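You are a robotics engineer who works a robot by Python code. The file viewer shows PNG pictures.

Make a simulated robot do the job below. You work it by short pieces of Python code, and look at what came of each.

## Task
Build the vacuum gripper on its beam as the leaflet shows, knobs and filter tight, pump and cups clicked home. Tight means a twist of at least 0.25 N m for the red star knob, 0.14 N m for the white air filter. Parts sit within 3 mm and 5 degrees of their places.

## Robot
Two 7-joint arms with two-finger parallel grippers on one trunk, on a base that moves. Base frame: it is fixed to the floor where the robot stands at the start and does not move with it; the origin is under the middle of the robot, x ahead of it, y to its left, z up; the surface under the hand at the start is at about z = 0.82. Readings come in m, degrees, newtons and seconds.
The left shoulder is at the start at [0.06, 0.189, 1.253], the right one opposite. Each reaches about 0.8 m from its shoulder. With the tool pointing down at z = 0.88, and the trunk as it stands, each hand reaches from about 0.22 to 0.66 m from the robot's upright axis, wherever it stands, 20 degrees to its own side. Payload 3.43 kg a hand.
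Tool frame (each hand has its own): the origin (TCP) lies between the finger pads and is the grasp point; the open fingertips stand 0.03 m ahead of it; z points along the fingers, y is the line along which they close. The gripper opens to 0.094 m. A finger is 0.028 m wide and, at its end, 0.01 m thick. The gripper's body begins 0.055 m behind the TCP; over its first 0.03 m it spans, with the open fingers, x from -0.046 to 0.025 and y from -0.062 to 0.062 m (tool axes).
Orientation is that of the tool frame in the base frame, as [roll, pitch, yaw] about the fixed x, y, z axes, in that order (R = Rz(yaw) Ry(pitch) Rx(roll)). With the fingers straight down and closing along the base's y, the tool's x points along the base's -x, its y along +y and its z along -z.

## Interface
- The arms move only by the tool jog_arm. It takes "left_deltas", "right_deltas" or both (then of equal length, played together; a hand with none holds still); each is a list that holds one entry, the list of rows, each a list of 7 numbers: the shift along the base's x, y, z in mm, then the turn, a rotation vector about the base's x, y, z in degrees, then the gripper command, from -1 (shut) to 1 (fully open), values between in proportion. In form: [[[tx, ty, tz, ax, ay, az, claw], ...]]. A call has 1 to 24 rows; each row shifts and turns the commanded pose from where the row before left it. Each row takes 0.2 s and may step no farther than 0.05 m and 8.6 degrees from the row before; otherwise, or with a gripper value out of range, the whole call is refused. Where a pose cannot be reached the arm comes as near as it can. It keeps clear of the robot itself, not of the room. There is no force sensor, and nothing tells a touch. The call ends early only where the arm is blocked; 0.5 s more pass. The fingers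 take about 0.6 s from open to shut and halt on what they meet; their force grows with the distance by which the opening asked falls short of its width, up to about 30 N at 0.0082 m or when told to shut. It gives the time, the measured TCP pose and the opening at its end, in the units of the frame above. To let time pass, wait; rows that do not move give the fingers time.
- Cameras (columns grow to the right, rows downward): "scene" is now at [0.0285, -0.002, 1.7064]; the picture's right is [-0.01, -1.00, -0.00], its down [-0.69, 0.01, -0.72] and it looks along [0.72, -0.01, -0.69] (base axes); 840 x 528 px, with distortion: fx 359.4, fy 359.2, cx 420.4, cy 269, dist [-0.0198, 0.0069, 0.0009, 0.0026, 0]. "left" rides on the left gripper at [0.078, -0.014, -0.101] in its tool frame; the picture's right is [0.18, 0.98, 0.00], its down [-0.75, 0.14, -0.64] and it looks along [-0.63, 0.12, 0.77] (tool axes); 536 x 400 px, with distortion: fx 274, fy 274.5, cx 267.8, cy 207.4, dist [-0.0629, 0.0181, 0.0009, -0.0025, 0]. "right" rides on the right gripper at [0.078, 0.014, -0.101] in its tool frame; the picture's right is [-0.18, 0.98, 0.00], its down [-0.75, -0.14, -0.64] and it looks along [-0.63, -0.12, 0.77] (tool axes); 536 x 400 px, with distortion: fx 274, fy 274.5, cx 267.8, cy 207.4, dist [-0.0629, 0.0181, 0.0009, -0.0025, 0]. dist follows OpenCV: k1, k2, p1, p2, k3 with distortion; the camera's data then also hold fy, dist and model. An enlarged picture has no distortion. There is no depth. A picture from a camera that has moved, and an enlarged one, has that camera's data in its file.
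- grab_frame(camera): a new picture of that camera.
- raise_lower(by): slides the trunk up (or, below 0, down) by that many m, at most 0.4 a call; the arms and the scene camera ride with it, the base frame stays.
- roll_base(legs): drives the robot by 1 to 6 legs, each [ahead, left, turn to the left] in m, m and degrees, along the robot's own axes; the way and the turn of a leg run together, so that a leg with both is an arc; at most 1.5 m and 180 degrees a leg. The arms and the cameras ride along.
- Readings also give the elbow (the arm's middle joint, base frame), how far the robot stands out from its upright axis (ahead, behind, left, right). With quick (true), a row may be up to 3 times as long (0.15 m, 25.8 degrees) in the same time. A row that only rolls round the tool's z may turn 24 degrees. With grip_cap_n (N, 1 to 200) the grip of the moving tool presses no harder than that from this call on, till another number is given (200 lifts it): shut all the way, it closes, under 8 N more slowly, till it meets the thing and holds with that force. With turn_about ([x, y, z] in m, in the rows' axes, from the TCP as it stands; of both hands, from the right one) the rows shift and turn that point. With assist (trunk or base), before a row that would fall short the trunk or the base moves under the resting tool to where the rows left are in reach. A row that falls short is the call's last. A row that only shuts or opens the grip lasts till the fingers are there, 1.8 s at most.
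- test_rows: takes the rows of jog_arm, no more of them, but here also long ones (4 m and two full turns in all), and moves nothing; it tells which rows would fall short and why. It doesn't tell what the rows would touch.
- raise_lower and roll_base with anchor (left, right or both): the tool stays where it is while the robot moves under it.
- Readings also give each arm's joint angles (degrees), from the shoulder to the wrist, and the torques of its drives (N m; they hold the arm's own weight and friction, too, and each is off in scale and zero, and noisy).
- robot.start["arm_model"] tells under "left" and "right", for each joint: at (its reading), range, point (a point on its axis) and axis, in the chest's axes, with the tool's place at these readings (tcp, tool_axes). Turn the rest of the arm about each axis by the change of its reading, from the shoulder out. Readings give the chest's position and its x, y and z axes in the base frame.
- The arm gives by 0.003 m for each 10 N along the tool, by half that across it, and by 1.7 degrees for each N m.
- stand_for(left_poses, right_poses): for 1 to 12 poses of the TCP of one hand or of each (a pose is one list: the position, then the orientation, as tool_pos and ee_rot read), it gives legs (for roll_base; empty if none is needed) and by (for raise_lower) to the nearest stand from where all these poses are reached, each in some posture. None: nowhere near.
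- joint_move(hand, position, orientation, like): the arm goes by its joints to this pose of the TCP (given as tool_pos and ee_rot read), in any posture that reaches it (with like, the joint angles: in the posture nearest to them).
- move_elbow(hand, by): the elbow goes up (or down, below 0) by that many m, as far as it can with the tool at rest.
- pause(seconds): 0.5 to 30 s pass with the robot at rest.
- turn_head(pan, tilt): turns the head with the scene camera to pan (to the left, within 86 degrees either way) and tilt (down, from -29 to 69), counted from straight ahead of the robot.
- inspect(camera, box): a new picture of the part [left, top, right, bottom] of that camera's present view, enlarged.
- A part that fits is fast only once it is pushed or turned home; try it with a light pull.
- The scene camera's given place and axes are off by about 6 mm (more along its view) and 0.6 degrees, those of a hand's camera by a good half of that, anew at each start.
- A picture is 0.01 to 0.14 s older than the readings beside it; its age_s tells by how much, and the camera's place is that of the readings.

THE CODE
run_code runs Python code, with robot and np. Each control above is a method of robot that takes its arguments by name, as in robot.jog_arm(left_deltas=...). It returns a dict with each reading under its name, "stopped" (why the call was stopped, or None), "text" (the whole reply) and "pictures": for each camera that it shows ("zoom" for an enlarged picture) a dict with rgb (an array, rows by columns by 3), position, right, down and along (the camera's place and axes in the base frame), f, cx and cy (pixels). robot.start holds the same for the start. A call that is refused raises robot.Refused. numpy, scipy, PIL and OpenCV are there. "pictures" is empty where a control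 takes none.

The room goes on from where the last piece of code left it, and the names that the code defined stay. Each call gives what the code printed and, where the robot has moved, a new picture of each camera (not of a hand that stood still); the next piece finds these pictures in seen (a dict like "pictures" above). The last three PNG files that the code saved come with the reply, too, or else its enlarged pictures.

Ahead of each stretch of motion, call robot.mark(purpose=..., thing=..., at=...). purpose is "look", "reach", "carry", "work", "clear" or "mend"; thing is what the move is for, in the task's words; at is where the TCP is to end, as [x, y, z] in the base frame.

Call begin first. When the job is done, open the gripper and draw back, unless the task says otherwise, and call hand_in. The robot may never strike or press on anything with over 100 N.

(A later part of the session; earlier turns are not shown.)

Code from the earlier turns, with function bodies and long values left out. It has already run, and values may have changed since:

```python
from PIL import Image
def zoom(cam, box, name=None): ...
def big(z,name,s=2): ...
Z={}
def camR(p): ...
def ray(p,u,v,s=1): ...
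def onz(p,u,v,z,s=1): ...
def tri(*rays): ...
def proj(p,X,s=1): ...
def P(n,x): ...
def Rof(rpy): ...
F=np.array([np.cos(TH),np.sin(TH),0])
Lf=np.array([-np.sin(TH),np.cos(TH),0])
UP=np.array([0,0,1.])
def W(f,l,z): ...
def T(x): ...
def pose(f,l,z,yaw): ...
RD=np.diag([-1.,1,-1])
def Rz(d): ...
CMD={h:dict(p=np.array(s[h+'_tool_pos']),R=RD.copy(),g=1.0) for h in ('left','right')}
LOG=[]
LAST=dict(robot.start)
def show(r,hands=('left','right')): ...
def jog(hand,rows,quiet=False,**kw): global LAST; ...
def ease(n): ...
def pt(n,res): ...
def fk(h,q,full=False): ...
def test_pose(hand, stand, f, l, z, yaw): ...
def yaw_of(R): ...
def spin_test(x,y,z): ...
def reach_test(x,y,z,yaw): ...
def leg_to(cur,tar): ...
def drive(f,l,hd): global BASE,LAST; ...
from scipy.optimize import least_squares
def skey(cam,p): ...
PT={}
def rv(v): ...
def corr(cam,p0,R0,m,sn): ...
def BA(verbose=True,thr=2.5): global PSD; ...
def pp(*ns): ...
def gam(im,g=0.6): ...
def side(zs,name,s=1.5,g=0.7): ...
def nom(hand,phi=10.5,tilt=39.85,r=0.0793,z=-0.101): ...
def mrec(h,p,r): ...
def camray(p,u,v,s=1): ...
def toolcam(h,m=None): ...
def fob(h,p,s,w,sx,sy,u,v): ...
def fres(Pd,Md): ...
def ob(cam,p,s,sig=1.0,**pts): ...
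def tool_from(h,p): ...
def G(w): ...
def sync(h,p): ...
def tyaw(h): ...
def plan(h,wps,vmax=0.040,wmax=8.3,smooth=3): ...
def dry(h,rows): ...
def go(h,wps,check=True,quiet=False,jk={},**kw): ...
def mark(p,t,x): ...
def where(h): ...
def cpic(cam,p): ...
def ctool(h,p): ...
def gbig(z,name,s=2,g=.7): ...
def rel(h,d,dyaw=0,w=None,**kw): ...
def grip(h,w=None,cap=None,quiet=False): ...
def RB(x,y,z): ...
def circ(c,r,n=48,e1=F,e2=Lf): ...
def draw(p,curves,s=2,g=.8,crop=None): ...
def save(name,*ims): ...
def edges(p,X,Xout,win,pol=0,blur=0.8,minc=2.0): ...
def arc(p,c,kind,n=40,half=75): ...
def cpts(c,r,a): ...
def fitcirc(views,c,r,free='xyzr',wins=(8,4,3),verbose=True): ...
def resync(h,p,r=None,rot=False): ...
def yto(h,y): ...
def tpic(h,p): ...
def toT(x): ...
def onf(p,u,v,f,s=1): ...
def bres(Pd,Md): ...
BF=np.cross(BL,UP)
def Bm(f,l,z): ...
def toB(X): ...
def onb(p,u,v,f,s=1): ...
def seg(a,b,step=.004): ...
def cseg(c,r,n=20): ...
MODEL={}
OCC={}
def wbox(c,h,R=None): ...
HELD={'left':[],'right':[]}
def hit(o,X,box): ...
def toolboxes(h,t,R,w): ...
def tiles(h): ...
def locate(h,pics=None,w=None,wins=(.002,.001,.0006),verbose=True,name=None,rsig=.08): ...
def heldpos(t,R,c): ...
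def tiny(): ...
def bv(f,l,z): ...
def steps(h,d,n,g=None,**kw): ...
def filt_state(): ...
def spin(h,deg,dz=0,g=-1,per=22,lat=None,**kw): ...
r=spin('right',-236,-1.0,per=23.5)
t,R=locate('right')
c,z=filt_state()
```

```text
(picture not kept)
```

```python
rows=[[0,0,-.5,0,0,-8,-1]]+[[0,0,0,0,0,-23,-1]]*6
print(dry('right',rows))
r=jog('right',rows)
t,R=locate('right'); c,z=filt_state(); print(toT(c),'filter bottom B',toB(heldpos(t,R,c+[0,0,.0136]))); tiny()
print([l for l in r['text'].split('\n') if 'allow' in l])
```

```text
every row is in reach
t 41.4 stopped None
right pos [ 0.518  -0.4204  0.9457] T [ 0.6008 -0.29    0.9457] err mm [-1.1 -0.5  1.5] rot err [ 0.1  -0.02  0.1 ] w 0.03
   q [-33.1, 38.9, 22.7, 118.5, 165.1, 0.4, 148.2] tq [0.68, -8.81, -5.6, -0.52, -0.15, 0.3, -0.09]
locate right tool B [  0.03 -88.53  50.72] sn [-0.32  0.07 -0.61] [-0.    0.    0.02] sd [0.41 1.46 0.42] n 27 inl 0.96 cmd B [  1.84 -88.51  51.41] yaw 92.94 tilt [-0.    0.24]
[ 0.45 -0.04 34.17] filter bottom B [  0.09 -88.78   2.95]
["right joints allow a turn about the tool's z of: [20.0, -360.0]"]
at 41 s; pictures: scene, right, t.png
```

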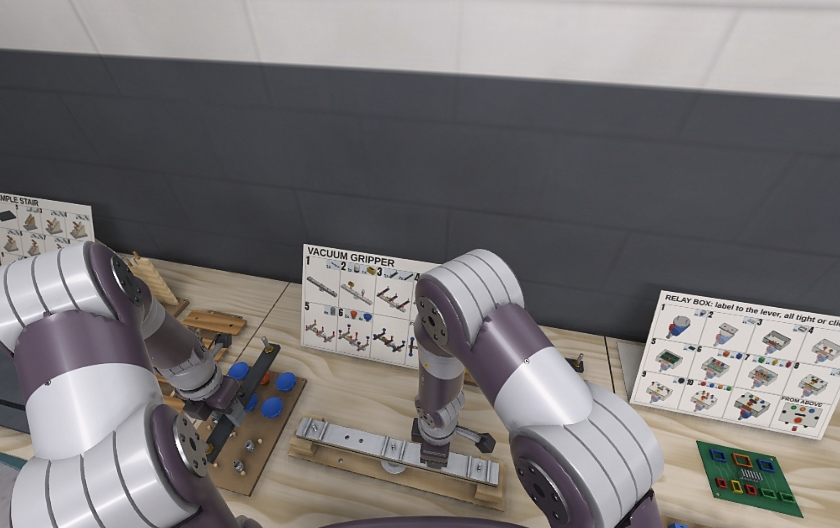

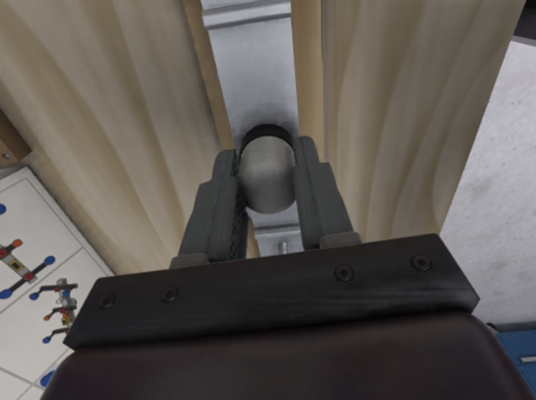

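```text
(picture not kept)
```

```python
def rewind(h,deg,w):
    n=int(np.ceil(abs(deg)/23.8)); rows=[[0,0,0,0,0,0,G(w)]]+[[0,0,0,0,0,deg/n,G(w)]]*n
    t_=dry(h,rows)
    if not t_.startswith('every'): raise RuntimeError(t_)
    for i in range(0,len(rows),24): r=jog(h,rows[i:i+24],quiet=i+24<len(rows))
    return r
r=rewind('right',447,.044)
t,R=locate('right'); c,z=filt_state(); print(toT(c),'filter bottom B',toB(heldpos(t,R,c+[0,0,.0136]))); tiny()
```

```text
t 46.2 stopped None
right pos [ 0.5193 -0.4204  0.9436] T [ 0.6021 -0.2897  0.9436] err mm [ 0.2 -0.5 -0.6] rot err [0.02 0.1  0.4 ] w 0.0439
   q [-33.1, 38.6, 24.0, 117.4, -58.1, -0.1, -75.8] tq [0.6, -9.34, -5.21, -0.55, 0.01, -0.04, -0.06]
locate right tool B [  0.58 -89.74  49.61] sn [ 0.43 -0.46 -1.32] [-0.16  0.    0.07] sd [0.18 0.21 0.12] n 226 inl 0.91 cmd B [  1.84 -88.51  51.41] yaw -179.82 tilt [-0.19 -0.11]
[-0.31  0.23 32.48] filter bottom B [  0.12 -90.05   3.53]
at 46 s; pictures: scene, right, t.png
```

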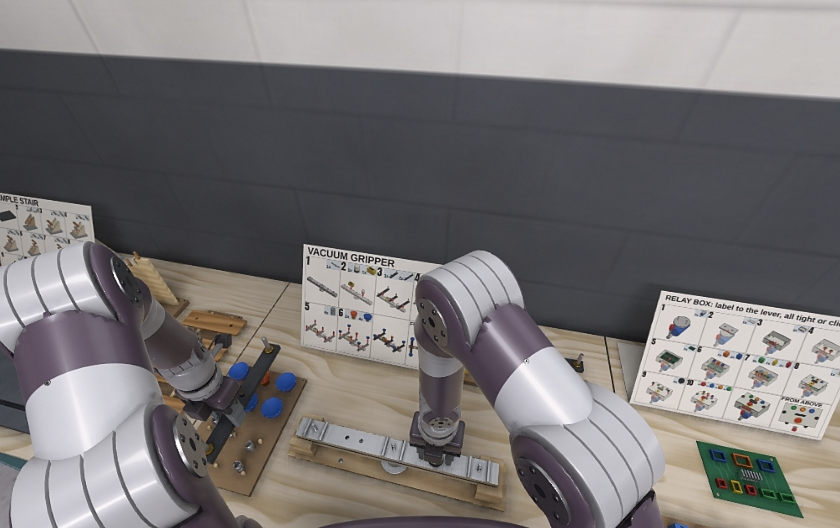

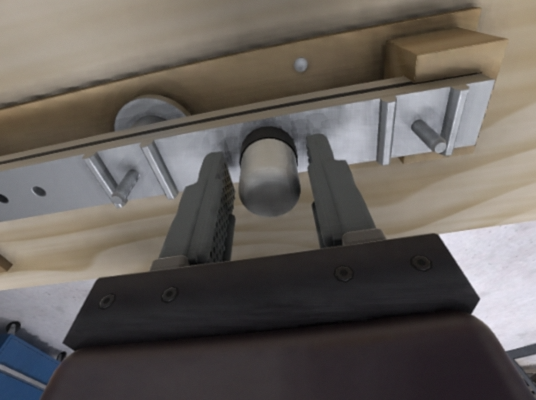

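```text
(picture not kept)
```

```python
def stroke(h,deg,pitch,lat=None,pre=0,close=True,per=23.5,g=-1,seg=180,**kw):
    rows=[[0,0,0,0,0,0,g]] if close else []
    k=max(1,int(round(abs(deg)/seg)))
    for i in range(k):
        d=np.array([0,0,-pitch*abs(deg)/360/k],float)
        if i==0: d=d+[0,0,-pre]+(0 if lat is None else lat)
        rows.append(list(d)+[0,0,-8,g]); rem=abs(deg)/k-8; n=int(np.ceil(rem/per)); rows+=[[0,0,0,0,0,-rem/n,g]]*n
    t_=dry(h,rows)
    if not t_.startswith('every'): raise RuntimeError(t_)
    for i in range(0,len(rows),24):
        r=jog(h,rows[i:i+24],quiet=i+24<len(rows),**kw)
        if r.get('stopped'): break
    return r
r=stroke('right',447,1.3,lat=bv(-.3,-.2,0),grip_cap_n=10)
t,R=locate('right'); c,z=filt_state(); print(toT(c),'filter bottom B',toB(heldpos(t,R,c+[0,0,.0136]))); tiny()
```

```text
t 52.3 stopped None
right pos [ 0.518  -0.4217  0.9427] T [ 0.6011 -0.2912  0.9427] err mm [-0.8 -1.6  0.1] rot err [-0.02 -0.1  -0.1 ] w 0.03
   q [-33.1, 36.6, 28.8, 114.3, 163.3, -0.1, 150.4] tq [0.57, -9.41, -6.5, -0.97, -0.01, 0.33, -0.13]
locate right tool B [  0.29 -90.57  48.34] sn [-0.69 -0.21 -1.04] [-0.01  0.01  0.03] sd [0.28 0.59 0.52] n 36 inl 0.69 cmd B [  1.54 -88.71  49.79] yaw 92.59 tilt [0.15 0.11]
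[-0.44 -0.03 33.42] filter bottom B [  0.42 -90.05   1.32]
at 52 s; pictures: scene, right, t.png
```

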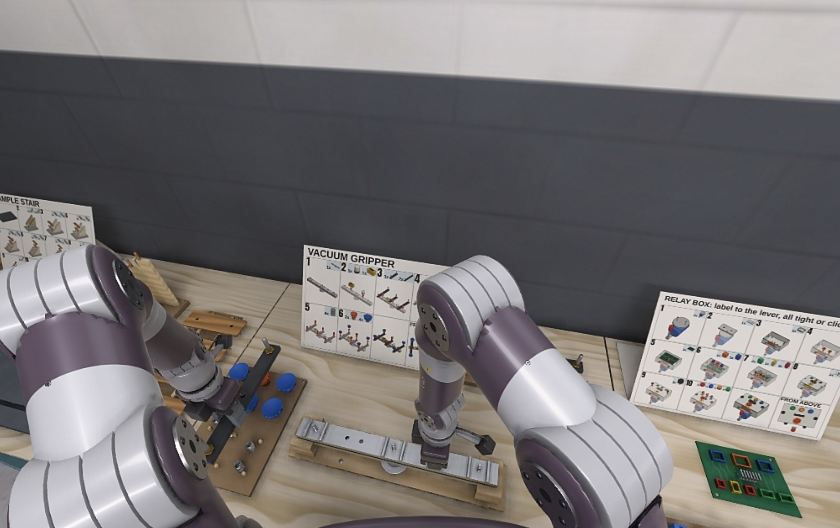

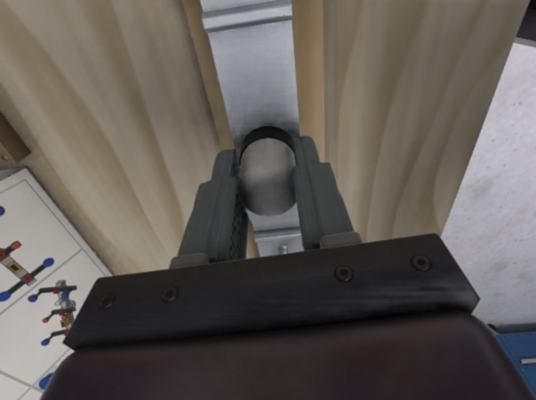

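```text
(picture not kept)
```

```python
r=rewind('right',447,.044)
t,R=locate('right'); c,z=filt_state(); print(toT(c),'filter bottom B',toB(heldpos(t,R,c+[0,0,.0136])))
zz=zoom('right',[222,105,312,172]); cz=cpic('right',zz)
cb,rb_=fitcirc([(cz,'near',1)],Bm(0,-90,1.5),.0166,'z',wins=(12,6,4)); print(toB(cb))
save('a.png',draw(cz,[circ(Bm(0,-90,0),.0166)],1.5))
```

```text
t 57.4 stopped None
right pos [ 0.5184 -0.4213  0.9413] T [ 0.6014 -0.2907  0.9413] err mm [-0.4 -1.2 -1.3] rot err [-0.15  0.24  0.5 ] w 0.0437
   q [-33.0, 39.3, 24.9, 116.1, -58.0, -0.1, -76.0] tq [0.47, -9.33, -5.26, -0.56, -0.05, 0.01, -0.1]
locate right tool B [  0.53 -89.94  47.62] sn [ 0.18 -0.73 -1.5 ] [-0.07 -0.01  0.08] sd [0.18 0.2  0.12] n 219 inl 0.91 cmd B [  1.54 -88.71  49.79] yaw -179.89 tilt [-0.43 -0.28]
[-0.16 -0.07 32.34] filter bottom B [  0.02 -90.1    1.68]
circ T [ 599.99 -290.73  893.74] r 16.6 med px 0.76 n 36
[  0.   -90.     0.95]
at 57 s; pictures: scene, right, a.png
```

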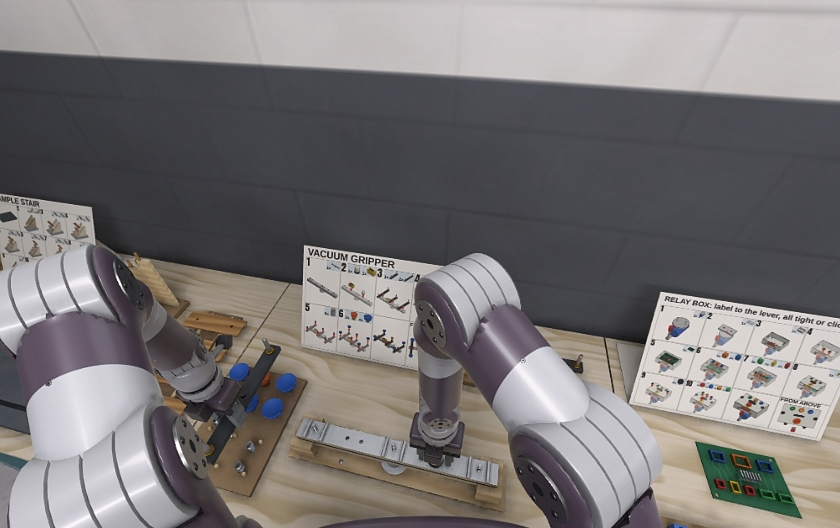

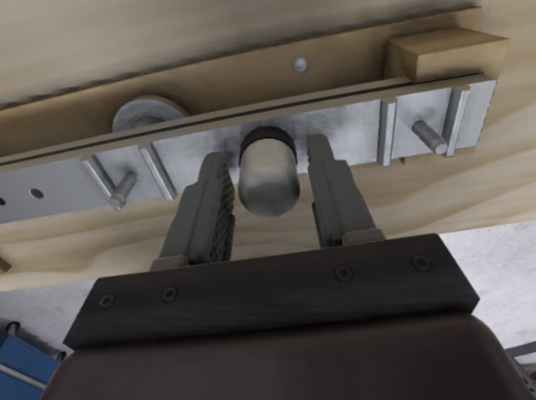

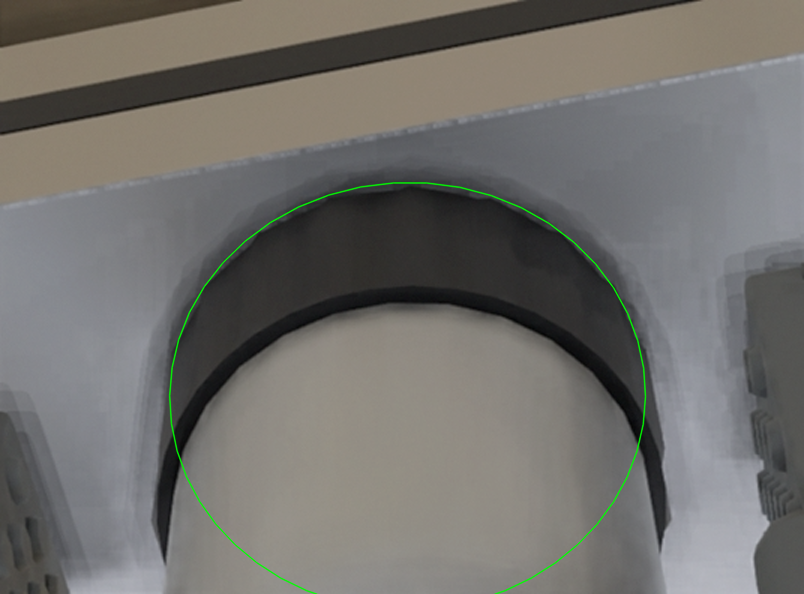

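```python
def tq(r,h): return r[h+'_joint torques'][6], r[h+'_joint torques'][4]
r=stroke('right',215,1.5,grip_cap_n=10); tot=215
while tot<440 and tq(r,'right')[0]<-0.02:
    r=jog('right',[[0,0,0,0,0,-16,-1]]*2,quiet=True); tot+=32
    print(tot,tq(r,'right'),r['right_joint angles'][4:],r['right_width'],r['stopped'])
tiny()
```

```text
t 61.3 stopped None
right pos [ 0.5185 -0.422   0.9429] T [ 0.6017 -0.2914  0.9429] err mm [-0.3 -1.9  1.2] rot err [-0.2   0.22  0.3 ] w 0.0299
   q [-33.0, 38.8, 25.4, 116.0, 45.0, -0.1, 36.1] tq [0.45, -8.56, -5.57, -0.21, 0.01, -0.09, -0.1]
247 (-0.05, 0.08) [60.8, -0.3, 52.2] 0.0301 None
279 (-0.13, -0.15) [76.7, 0.1, 68.4] 0.03 None
311 (0.05, 0.06) [92.7, -0.1, 84.6] 0.0301 None
at 64 s; pictures: scene, right, t.png
```

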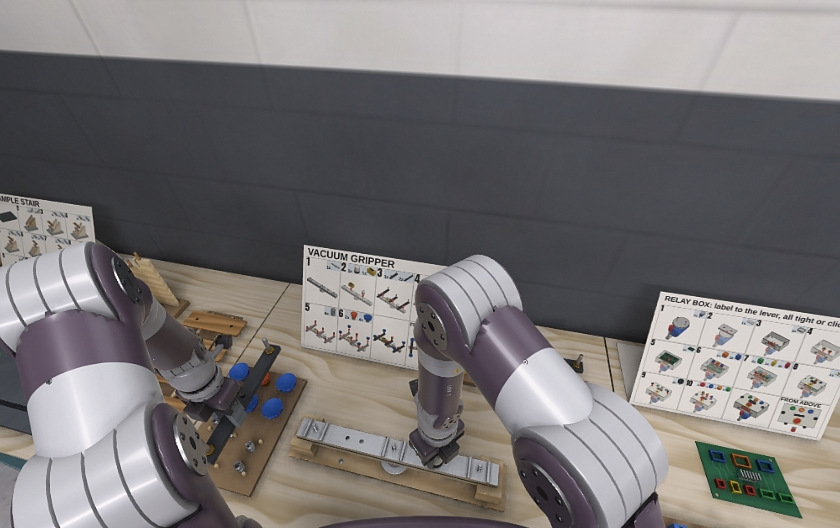

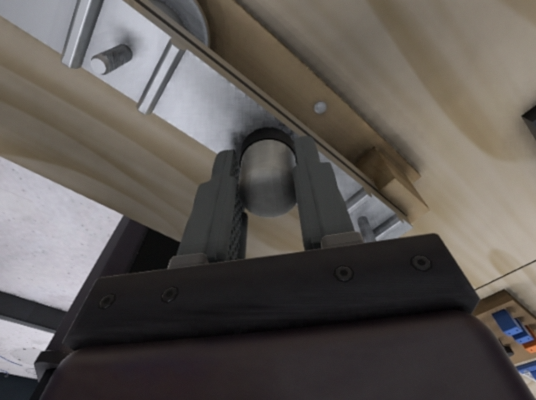

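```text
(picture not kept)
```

```python
def tqs(h,n=3):
    global LAST
    v=[tq(LAST,h)]
    for i in range(n): LAST=robot.pause(seconds=0.5); v.append(tq(LAST,h))
    return np.array(v).T
print('unloaded J7',[e['r']['right_joint torques'][6] for e in LOG[:-1]])
za=zoom('right',[222,105,312,172]); print(tqs('right',1))
r=jog('right',[[0,0,0,0,0,-7,-1]],quiet=True); tot+=7; print(tot,tqs('right',1),r['right_joint angles'][4:],r['right_width'])
zb=zoom('right',[222,105,312,172]); side([za,zb],'a.png',1.3,.5)
```

```text
unloaded J7 [-0.12, -0.15, -0.13, -0.12, -0.14, -0.12, -0.2, -0.15, -0.15, -0.19, -0.13, -0.19, -0.12, -0.13, -0.12, -0.12, -0.09, -0.06, -0.13, -0.1, -0.1, -0.05, -0.13]
[[ 0.05 -0.14]
 [ 0.06 -0.08]]
318 [[ 0.01 -0.02]
 [ 0.12  0.01]] [96.1, 0.1, 88.0] 0.0302
at 65 s; pictures: scene, right, a.png
```

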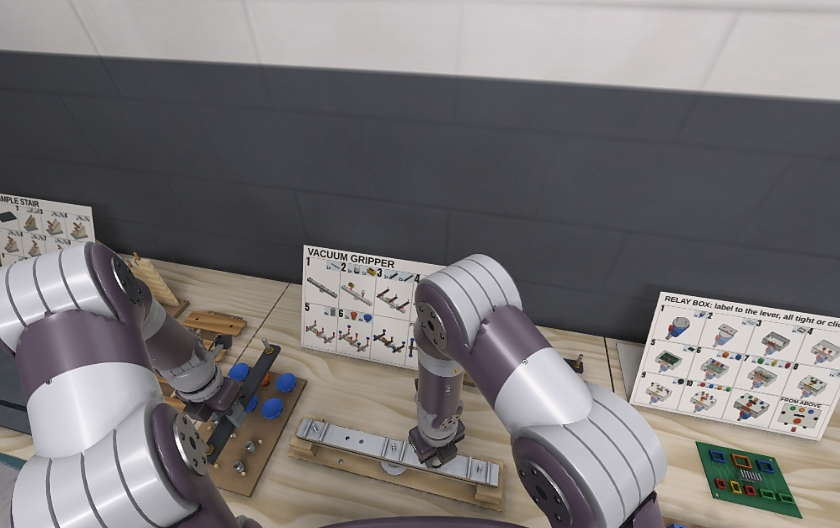

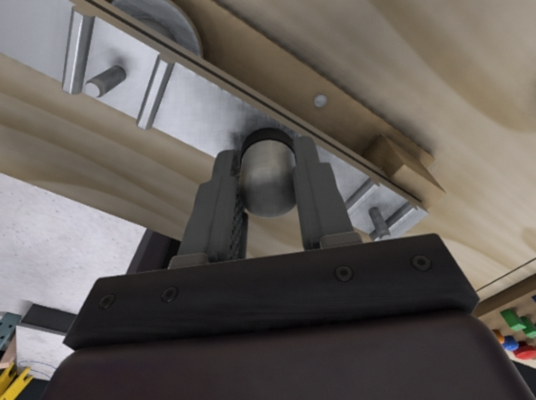

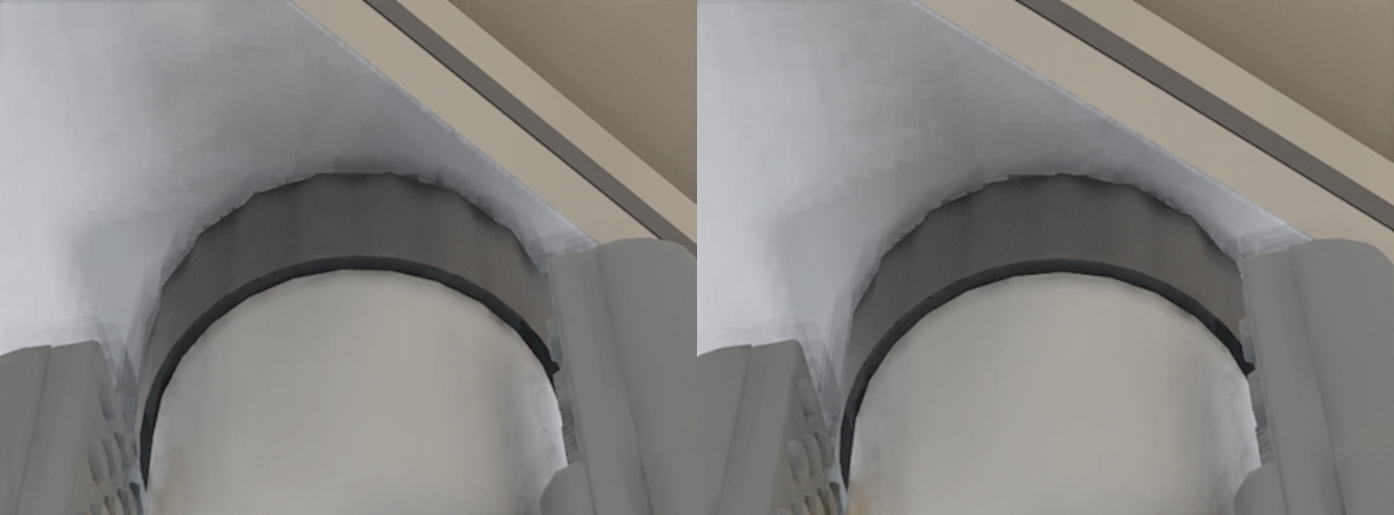

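```python
hist=[]
for i in range(5):
    r=jog('right',[[0,0,0,0,0,-10,-1]],quiet=True); tot+=10; v=tqs('right',1); print(tot,v.ravel(),r['right_joint angles'][4:],r['right_width'],round(yaw_of(Rof(r['right_ee_rot']))-yaw_of(CMD['right']['R']),2))
    hist.append(zoom('right',[222,105,312,172]))
    if v[0].mean()+.125>0.22: break
side([zb]+hist[-2:],'a.png',1,.5)
```

```text
328 [0.11 0.   0.2  0.01] [100.9, 0.0, 92.9] 0.0303 0.8
338 [ 0.03 -0.06  0.14 -0.01] [105.9, 0.1, 97.9] 0.0305 0.8
348 [-0.02 -0.01  0.03  0.08] [110.7, 0.3, 102.9] 0.0303 0.6
358 [0.08 0.   0.15 0.06] [116.0, -0.2, 108.1] 0.03 0.5
368 [ 0.04 -0.02  0.17  0.02] [120.7, -0.1, 113.0] 0.0302 0.8
at 70 s; pictures: scene, right, a.png
```

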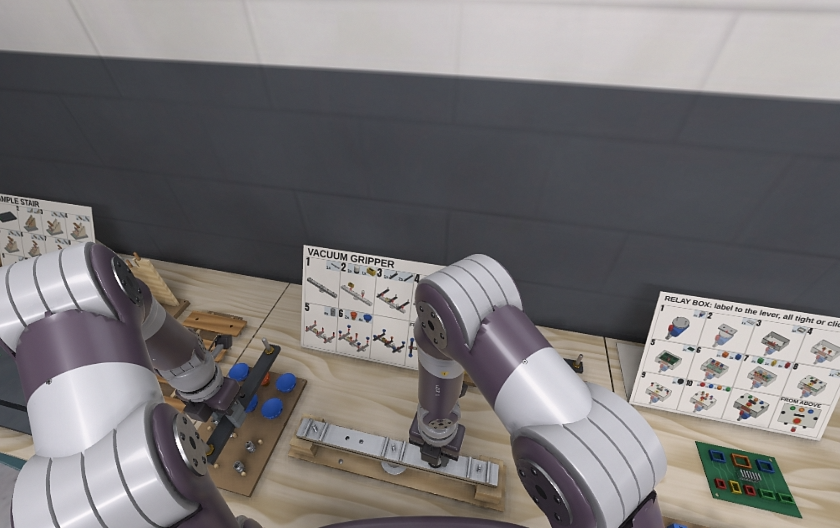

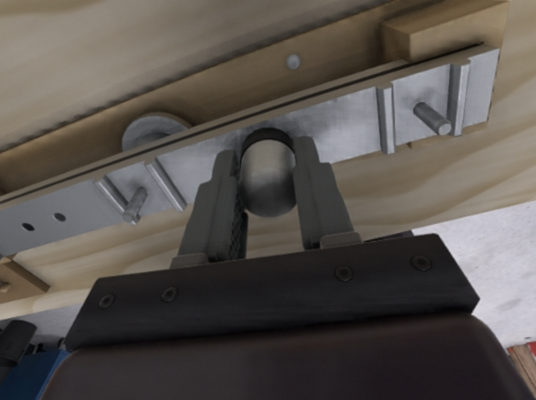

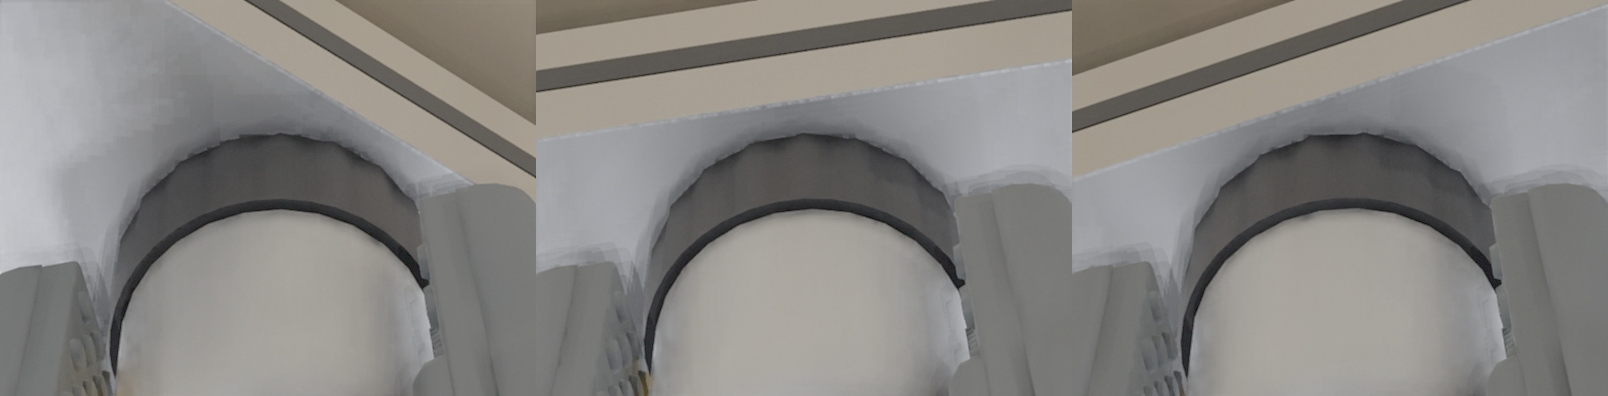

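```python
r=jog('right',[[0,0,0,0,0,0,-1],[0,0,0,0,0,-7,-1],[0,0,0,0,0,-7,-1]],quiet=True,grip_cap_n=15); tot+=14; v=tqs('right',1); print(tot,v.ravel(),r['right_joint angles'][4:],r['right_width'],round(yaw_of(Rof(r['right_ee_rot']))-yaw_of(CMD['right']['R']),2))
hist.append(zoom('right',[222,105,312,172]))
t,R=locate('right'); c,z=filt_state(); print(toT(c),'filter bottom B',toB(heldpos(t,R,c+[0,0,.0136])))
side(hist[-2:],'a.png',1,.5)
```

```text
382 [0.14 0.11 0.25 0.18] [127.7, -0.1, 120.1] 0.0295 0.7
locate right tool B [  1.25 -90.64  47.84] sn [ 0.31 -0.3  -1.22] [-0.04  0.03  0.03] sd [0.19 0.2  0.13] n 184 inl 0.83 cmd B [  1.54 -88.71  48.9 ] yaw 158.41 tilt [-0.09 -0.06]
[-1.46 -0.08 33.83] filter bottom B [ -0.15 -90.08   0.42]
at 72 s; pictures: scene, right, a.png
```

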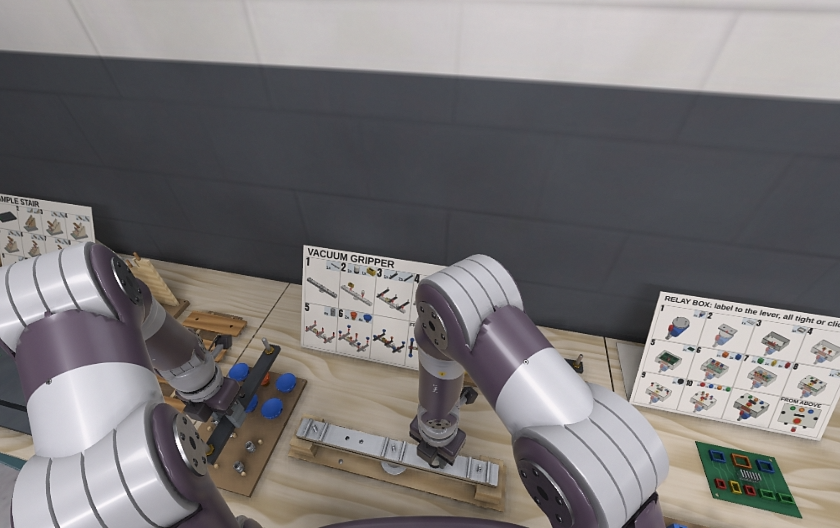

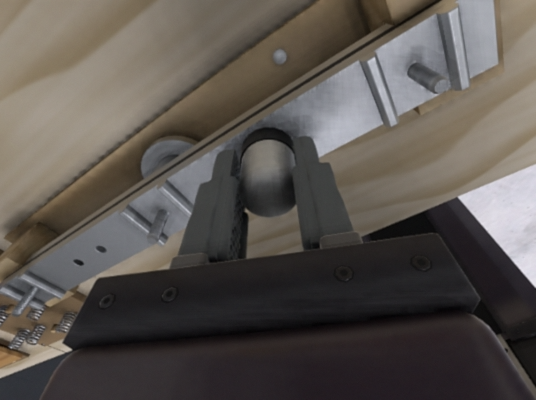

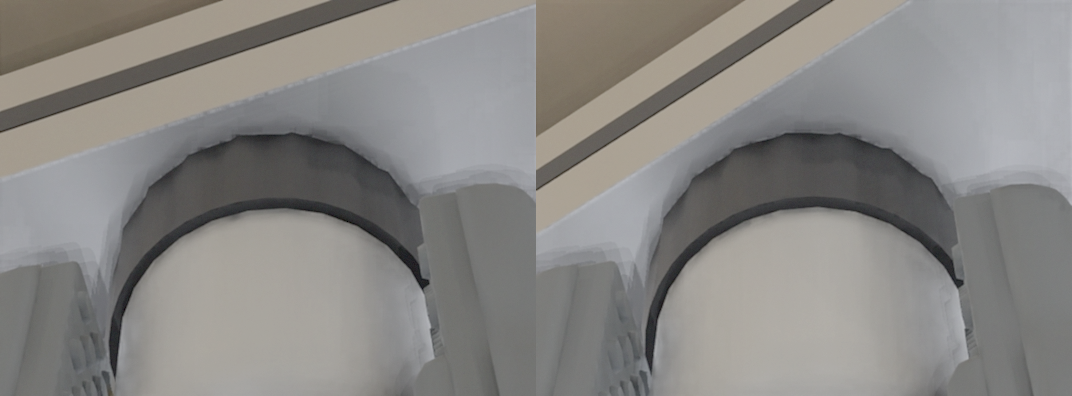

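```python
PU=(PT['pFL']+PT['pFR']+PT['pNL']+PT['pNR'])/4; du=PT['pFL']-PT['pFR']+PT['pNL']-PT['pNR']; print(T(PU),np.degrees(np.arctan2(du@Lf,du@F)))
OCC.pop('nip'); OCC['filter']=wbox(Bm(0,-90,23),(17,17,23.5))
CMD['right']['p']=t.copy()
mark('clear','white air filter',Bm(0,-90,100))
w=G(.046); rows=[[0,0,0,0,0,0,w]]+[[0,0,5,0,0,23.2,w]]*11
print(dry('right',rows))
r=jog('right',rows,quick=True,grip_cap_n=200)
HELD['right']=[]
```

```text
[ 0.8596 -0.3358  0.8747] 89.95871545509146
every row is in reach
t 75.5 stopped None
right pos [ 0.5185 -0.4217  0.9958] T [ 0.6016 -0.2911  0.9958] err mm [0.4 0.2 0.2] rot err [-0.15 -0.13  0.7 ] w 0.0454
   q [-33.3, 47.1, -10.1, 139.7, -4.0, 3.0, -3.2] tq [0.34, -9.07, -4.48, -0.52, -0.18, -0.04, -0.12]
at 75 s; pictures: scene, right
```

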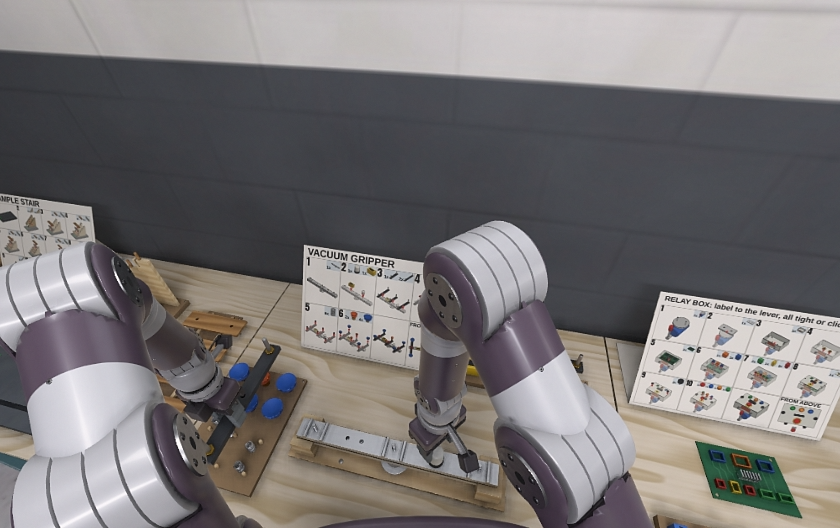

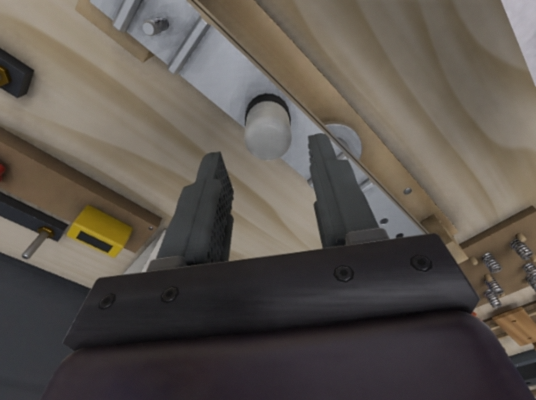

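```python
def setyaw(h,r=None):
    r=r or LAST; CMD[h]['R']=Rz(yaw_of(Rof(r[h+'_ee_rot'])))@RD
setyaw('right'); dy=yto('right',90); print(dy)
mark('reach','pump',np.r_[PU[:2],.88])
r=go('right',[(W(.78,-.335,.985),dy,.046),(np.r_[PU[:2],.945],dy,.046),(np.r_[PU[:2],.918],dy,.046,.02)])
R11,t,R=where('right'); Z['r11']=z=zoom('right',[190,70,350,230]); big(z,'a.png',2)
cz=cpic('right',z); print(proj(cz,[PT[n] for n in ('pFR','pNR','pNL','pFL','riv3')],2))
```

```text
36.29999999999998
t 78.1 stopped None
right pos [ 0.7601 -0.525   0.919 ] T [ 0.8605 -0.3361  0.919 ] err mm [ 0.8 -0.5  1. ] rot err [-0.05  0.22 -0.5 ] w 0.0454
   q [-6.7, 77.7, -15.4, 84.9, 0.0, 32.8, -69.5] tq [0.69, -13.48, -7.59, -2.47, -0.09, -0.04, -0.18]
right cam-tool T [ 860.2 -333.2  917.5] minus cmd (T) [ 0.5  2.5 -0.5] rot [ 0.    0.14 -0.77] yaw 89.23
[[412.2899 264.7973]
 [565.9921 233.8419]
 [620.4304 527.8546]
 [488.5827 551.1398]
 [749.1185 528.1803]]
at 78 s; pictures: scene, right, a.png
```

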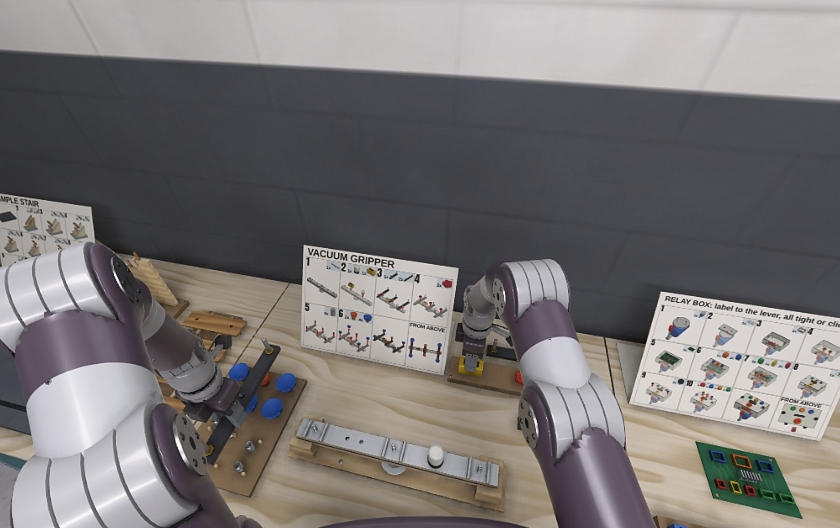

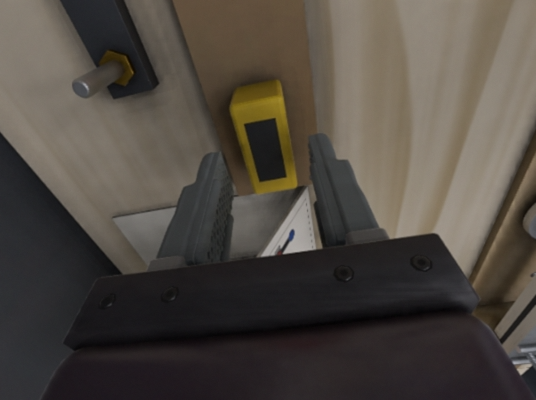

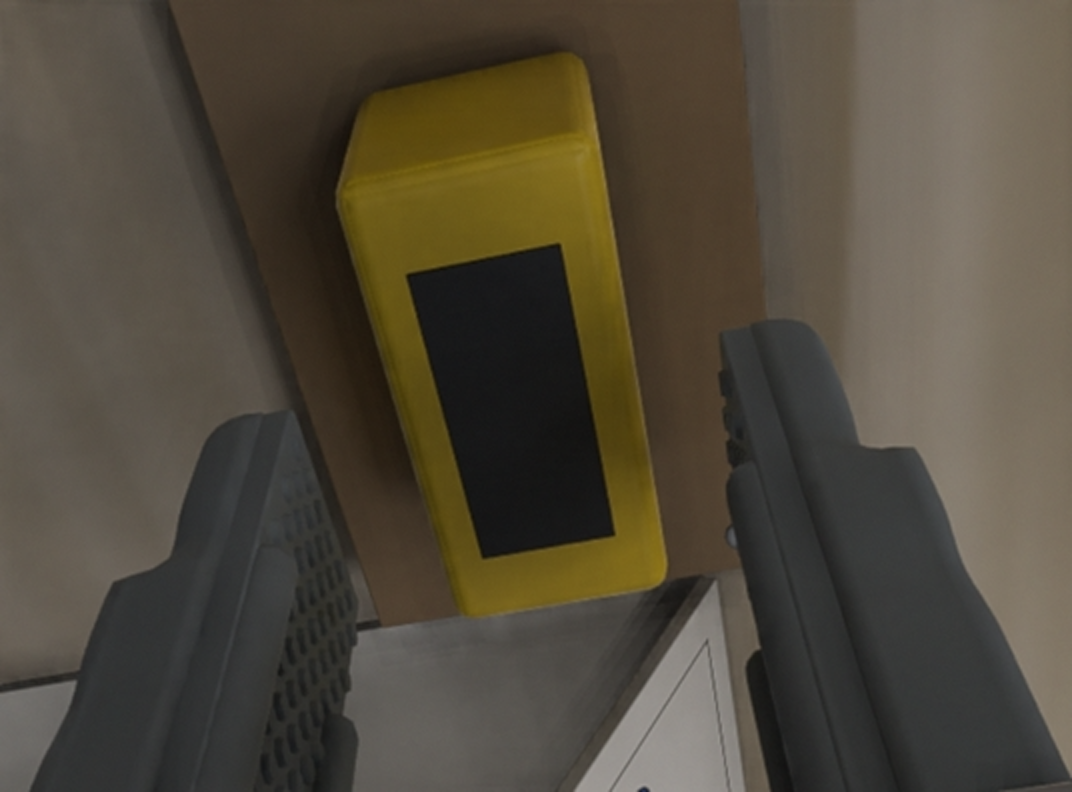

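```python
ob('right',Z['r11'],2,pFR=(407,274),pNR=(560,244),pNL=(616,535),pFL=(482,559))
def fitpose(p,segs,x0,free,wins=(8,4,3),pol=0,blur=.8):
    """segs: (X,D) in the part frame; x=(t3, rotvec3 deg) of the part in the picture's frame"""
    X=np.concatenate([s_[0] for s_ in segs]); D=np.concatenate([s_[1] for s_ in segs]); x=np.array(x0,float); o=np.array(p['position'])
    def tf(x): R=rv(np.radians(x[3:])); return X@R.T+x[:3],D@R.T
    for win in wins:
        Xw,Dw=tf(x); out=np.cross(Xw-o,Dw); out/=np.linalg.norm(out,axis=1)[:,None]
        e,n,ok=edges(p,Xw,Xw+1e-4*out,win,pol,blur)
        tg=proj(p,Xw+1e-4*Dw)-proj(p,Xw); nn=np.stack([tg[:,1],-tg[:,0]],1); nn/=np.linalg.norm(nn,axis=1)[:,None]
        def res(y):
            xx=x.copy(); xx[free]=y; return ((proj(p,tf(xx)[0])-e)*nn).sum(1)[ok]
        sol=least_squares(res,x[free],x_scale=np.array([1e-3]*3+[1]*3)[free],loss='cauchy',f_scale=.6); x[free]=sol.x
    return x,np.median(np.abs(sol.fun)),ok.sum()
def rect(a,b,m=.001,step=.001): return [seg([-a+m,b,0],[a-m,b,0],step),seg([-a+m,-b,0],[a-m,-b,0],step),seg([a,-b+m,0],[a,b-m,0],step),seg([-a,-b+m,0],[-a,b-m,0],step)]
BA(False); pp('pFL','pFR','pNL','pNR'); PU=(PT['pFL']+PT['pFR']+PT['pNL']+PT['pNR'])/4
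t,R=ctool('right',R11); print('tool',toT(T(t)),'pump in tool',toT(R.T@(PU-t)))
la=(np.linalg.norm(PT['pFL']-PT['pFR'])+np.linalg.norm(PT['pNL']-PT['pNR']))/4; lb=(np.linalg.norm(PT['pFL']-PT['pNL'])+np.linalg.norm(PT['pFR']-PT['pNR']))/4; print(la,lb)
tp=tpic('right',Z['r11'])
for fr in ([0,1,2,5],[0,1,2,3,4,5]):
    x,m,n=fitpose(tp,rect(la,lb),np.r_[R.T@(PU-t),0,0,0],fr); print(toT(x[:3]),np.round(x[3:],2),m,n)
for u,v in ((337,200),(597,145),(466,616),(667,577)): print(toT(onz(tp,u,v,x[2]+.0015,2)))
for u,v in ((372,93),(572,52)): print(toT(onz(tp,u,v,x[2]+.035,2)))
tiny()
```

```text
rms 0.57 n 227
pFL T [ 868.7 -315.8  874.9] +- [0.4 0.4 0.8]
pFR T [ 868.6 -355.6  874.9] +- [0.4 0.4 0.8]
pNL T [ 851.  -315.8  874.8] +- [0.4 0.4 0.8]
pNR T [ 851.  -355.4  874.8] +- [0.4 0.4 0.8]
tool [ 859.51 -333.82  917.21] pump in tool [ 1.8  -0.44 42.37]
0.019838887166568824 0.008823940898432161
[ 2.3  -0.45 41.51] [ 0.    0.   -0.67] 0.16288064647005426 104
[ 2.52 -0.4  41.06] [ 0.47  0.61 -0.6 ] 0.02776136556467162 104
[ 31.08 -14.97  42.56]
[31.5  13.81 42.56]
[-27.14 -13.3   42.56]
[-25.94  14.45  42.56]
[ 32.35 -13.43  76.06]
[32.35 12.48 76.06]
at 78 s; pictures: t.png
```

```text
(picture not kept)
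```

```python
CMD['right']['p']=t.copy(); CMD['right']['R']=Rz(yaw_of(R))@RD
g=t+R@np.array([.0021,-.00045,.037]); mark('reach','pump',g)
r=go('right',[(g,0.65,None)],vmax=0.014,smooth=2,quiet=True)
r=grip('right'); R12,t,R=where('right'); Z['r12']=z=zoom('right',[195,110,345,265]); tp=tpic('right',z)
xP,m,n=fitpose(tp,rect(.0199,.00885),[0,0,.005,0,0,0],[0,1,2,5],wins=(14,6,3)); print(toT(xP[:3]),np.round(xP[3:],2),m,n)
def rectc(x,a,b,dz=0): return np.array([[a,b,dz],[-a,b,dz],[-a,-b,dz],[a,-b,dz],[a,b,dz]])@rv(np.radians(x[3:])).T+x[:3]
save('a.png',draw(tp,[rectc(xP,.0199,.00885),rectc(xP,.03,.0145,.036)],1.5))
```

```text
t 79.8 stopped None
right pos [ 0.7603 -0.5264  0.8825] T [ 0.861  -0.3374  0.8825] err mm [ 0.8 -1.6  2.3] rot err [-0.31 -0.03  0.51] w 0.0295
   q [-6.5, 82.7, -14.2, 80.5, -0.4, 30.9, -70.3] tq [0.63, -13.25, -7.73, -2.67, -0.01, -0.06, -0.18]
right cam-tool T [ 859.2 -337.   881.8] minus cmd (T) [-0.6 -1.1  1.5] rot [-0.25  0.03  0.5 ] yaw 90.4
[-0.12  0.16  5.38] [ 0.    0.   -0.18] 0.08289237238483148 104
at 80 s; pictures: scene, right, a.png
```

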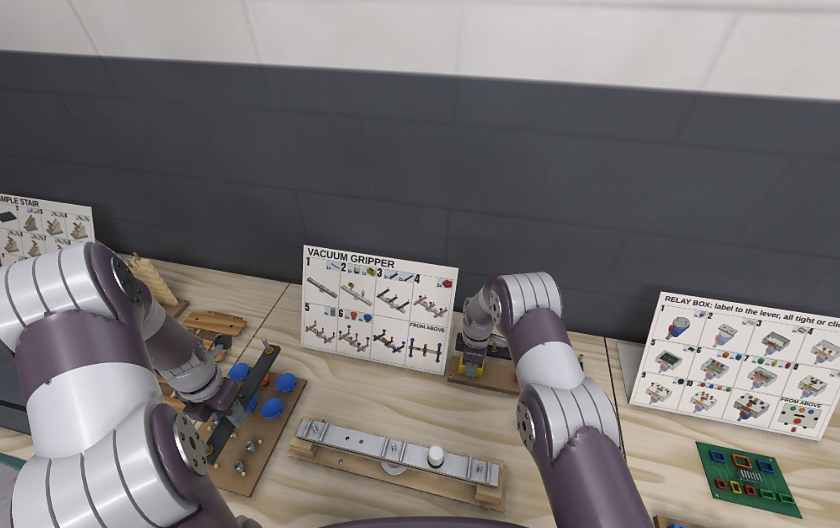

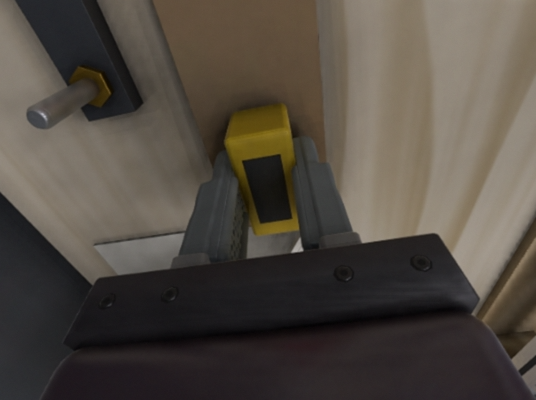

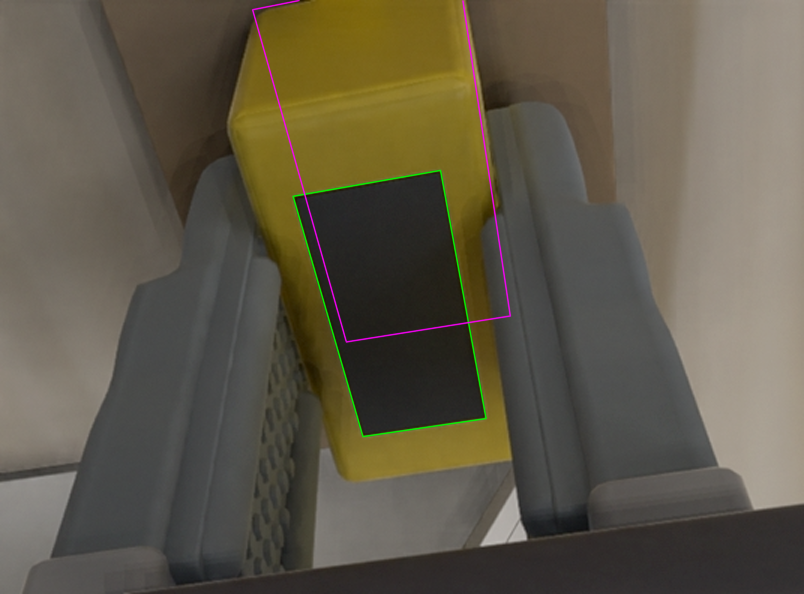

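```python
for l in (106,74): MODEL['hole',l]=cseg(Bm(0,l,0),.0047,24)+(None,)
c,rr=fitcirc([(cpic('left',Z['l7_beam']),'all',0)],Bm(0,106,0),.0047,'xyr',wins=(4,3))
for l in (106,74): MODEL['hole',l]=cseg(Bm(0,l,0),rr,24)+(None,)
c,r2=fitcirc([(cpic('scene',Z[k]),'all',0) for k in ('s7_beamL','s2_beamL','s_beamL')]+[(cpic('right',Z['r1_beam2']),'all',0)],PT['riv'],.005,'xyzr',wins=(4,3)); print(toB(c))
MODEL['riv',0]=cseg(c,r2,24)+(None,); cb_=toB(c); MODEL['riv',1]=cseg(Bm(-cb_[0],-cb_[1],cb_[2]),r2,24)+(None,)
HELD['right']=[((0,0,23),(31.5,16.5,20))]
CMD['right']['p']=(t+CMD['right']['p'])/2
p0=CMD['right']['p'].copy(); hov=Bm(0,90,64)
mark('carry','pump',Bm(0,90,41.4))
dy=yto('right',90+np.degrees(np.arctan2(BF@Lf,BF@F)))-0.4
r=go('right',[(p0+UP*.035,0,None,.015),(W(.83,-.336,.97),0,None),(W(.74,-.29,.995),dy,None),(hov+UP*.03,dy,None),(hov,dy,None,.015)])
t,R=locate('right',name='a.png')
z=zoom('right',[195,110,345,265]); xP,m,n=fitpose(tpic('right',z),rect(.0199,.00885),xP,[0,1,2,5]); print(toT(xP[:3]),np.round(xP[3:],2),m,n)
print('pump bottom B',toB(heldpos(t,R,xP[:3]+[0,0,.036])))
zl=zoom('left',[446,50,536,135]); zs=zoom('scene',[300,395,400,470]); side([zl],'b.png',1.5,.8); Image.fromarray(zs['rgb']).save('c.png')
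```

```text
circ T [600.2  -95.01 892.8 ] r 4.49 med px 0.06 n 40
circ T [570.25 -80.6  829.36] r 4.83 med px 0.31 n 160
[-29.89 120.1  -63.44]
t 83.6 stopped None
right pos [ 0.5599 -0.2464  0.9569] T [ 0.6016 -0.111   0.9569] err mm [ 1.3 -0.6  0.1] rot err [ 0.07 -0.12  0.34] w 0.0295
   q [-49.6, 62.5, -7.6, 100.0, 0.1, 25.0, -27.2] tq [0.54, -12.6, -7.26, -2.26, -0.08, -0.07, -0.17]
locate right tool B [-0.03 90.51 62.63] sn [-1.27  0.86 -1.27] [ 0.   -0.   -0.01] sd [0.26 0.45 0.47] n 36 inl 0.94 cmd B [-0. 90. 64.] yaw 89.82 tilt [-0.07  0.15]
[-0.11  0.15  5.32] [ 0.    0.   -0.18] 0.1277596401091941 104
pump bottom B [-0.23 90.73 21.3 ]
at 84 s; pictures: scene, right, a.png, b.png, c.png
```

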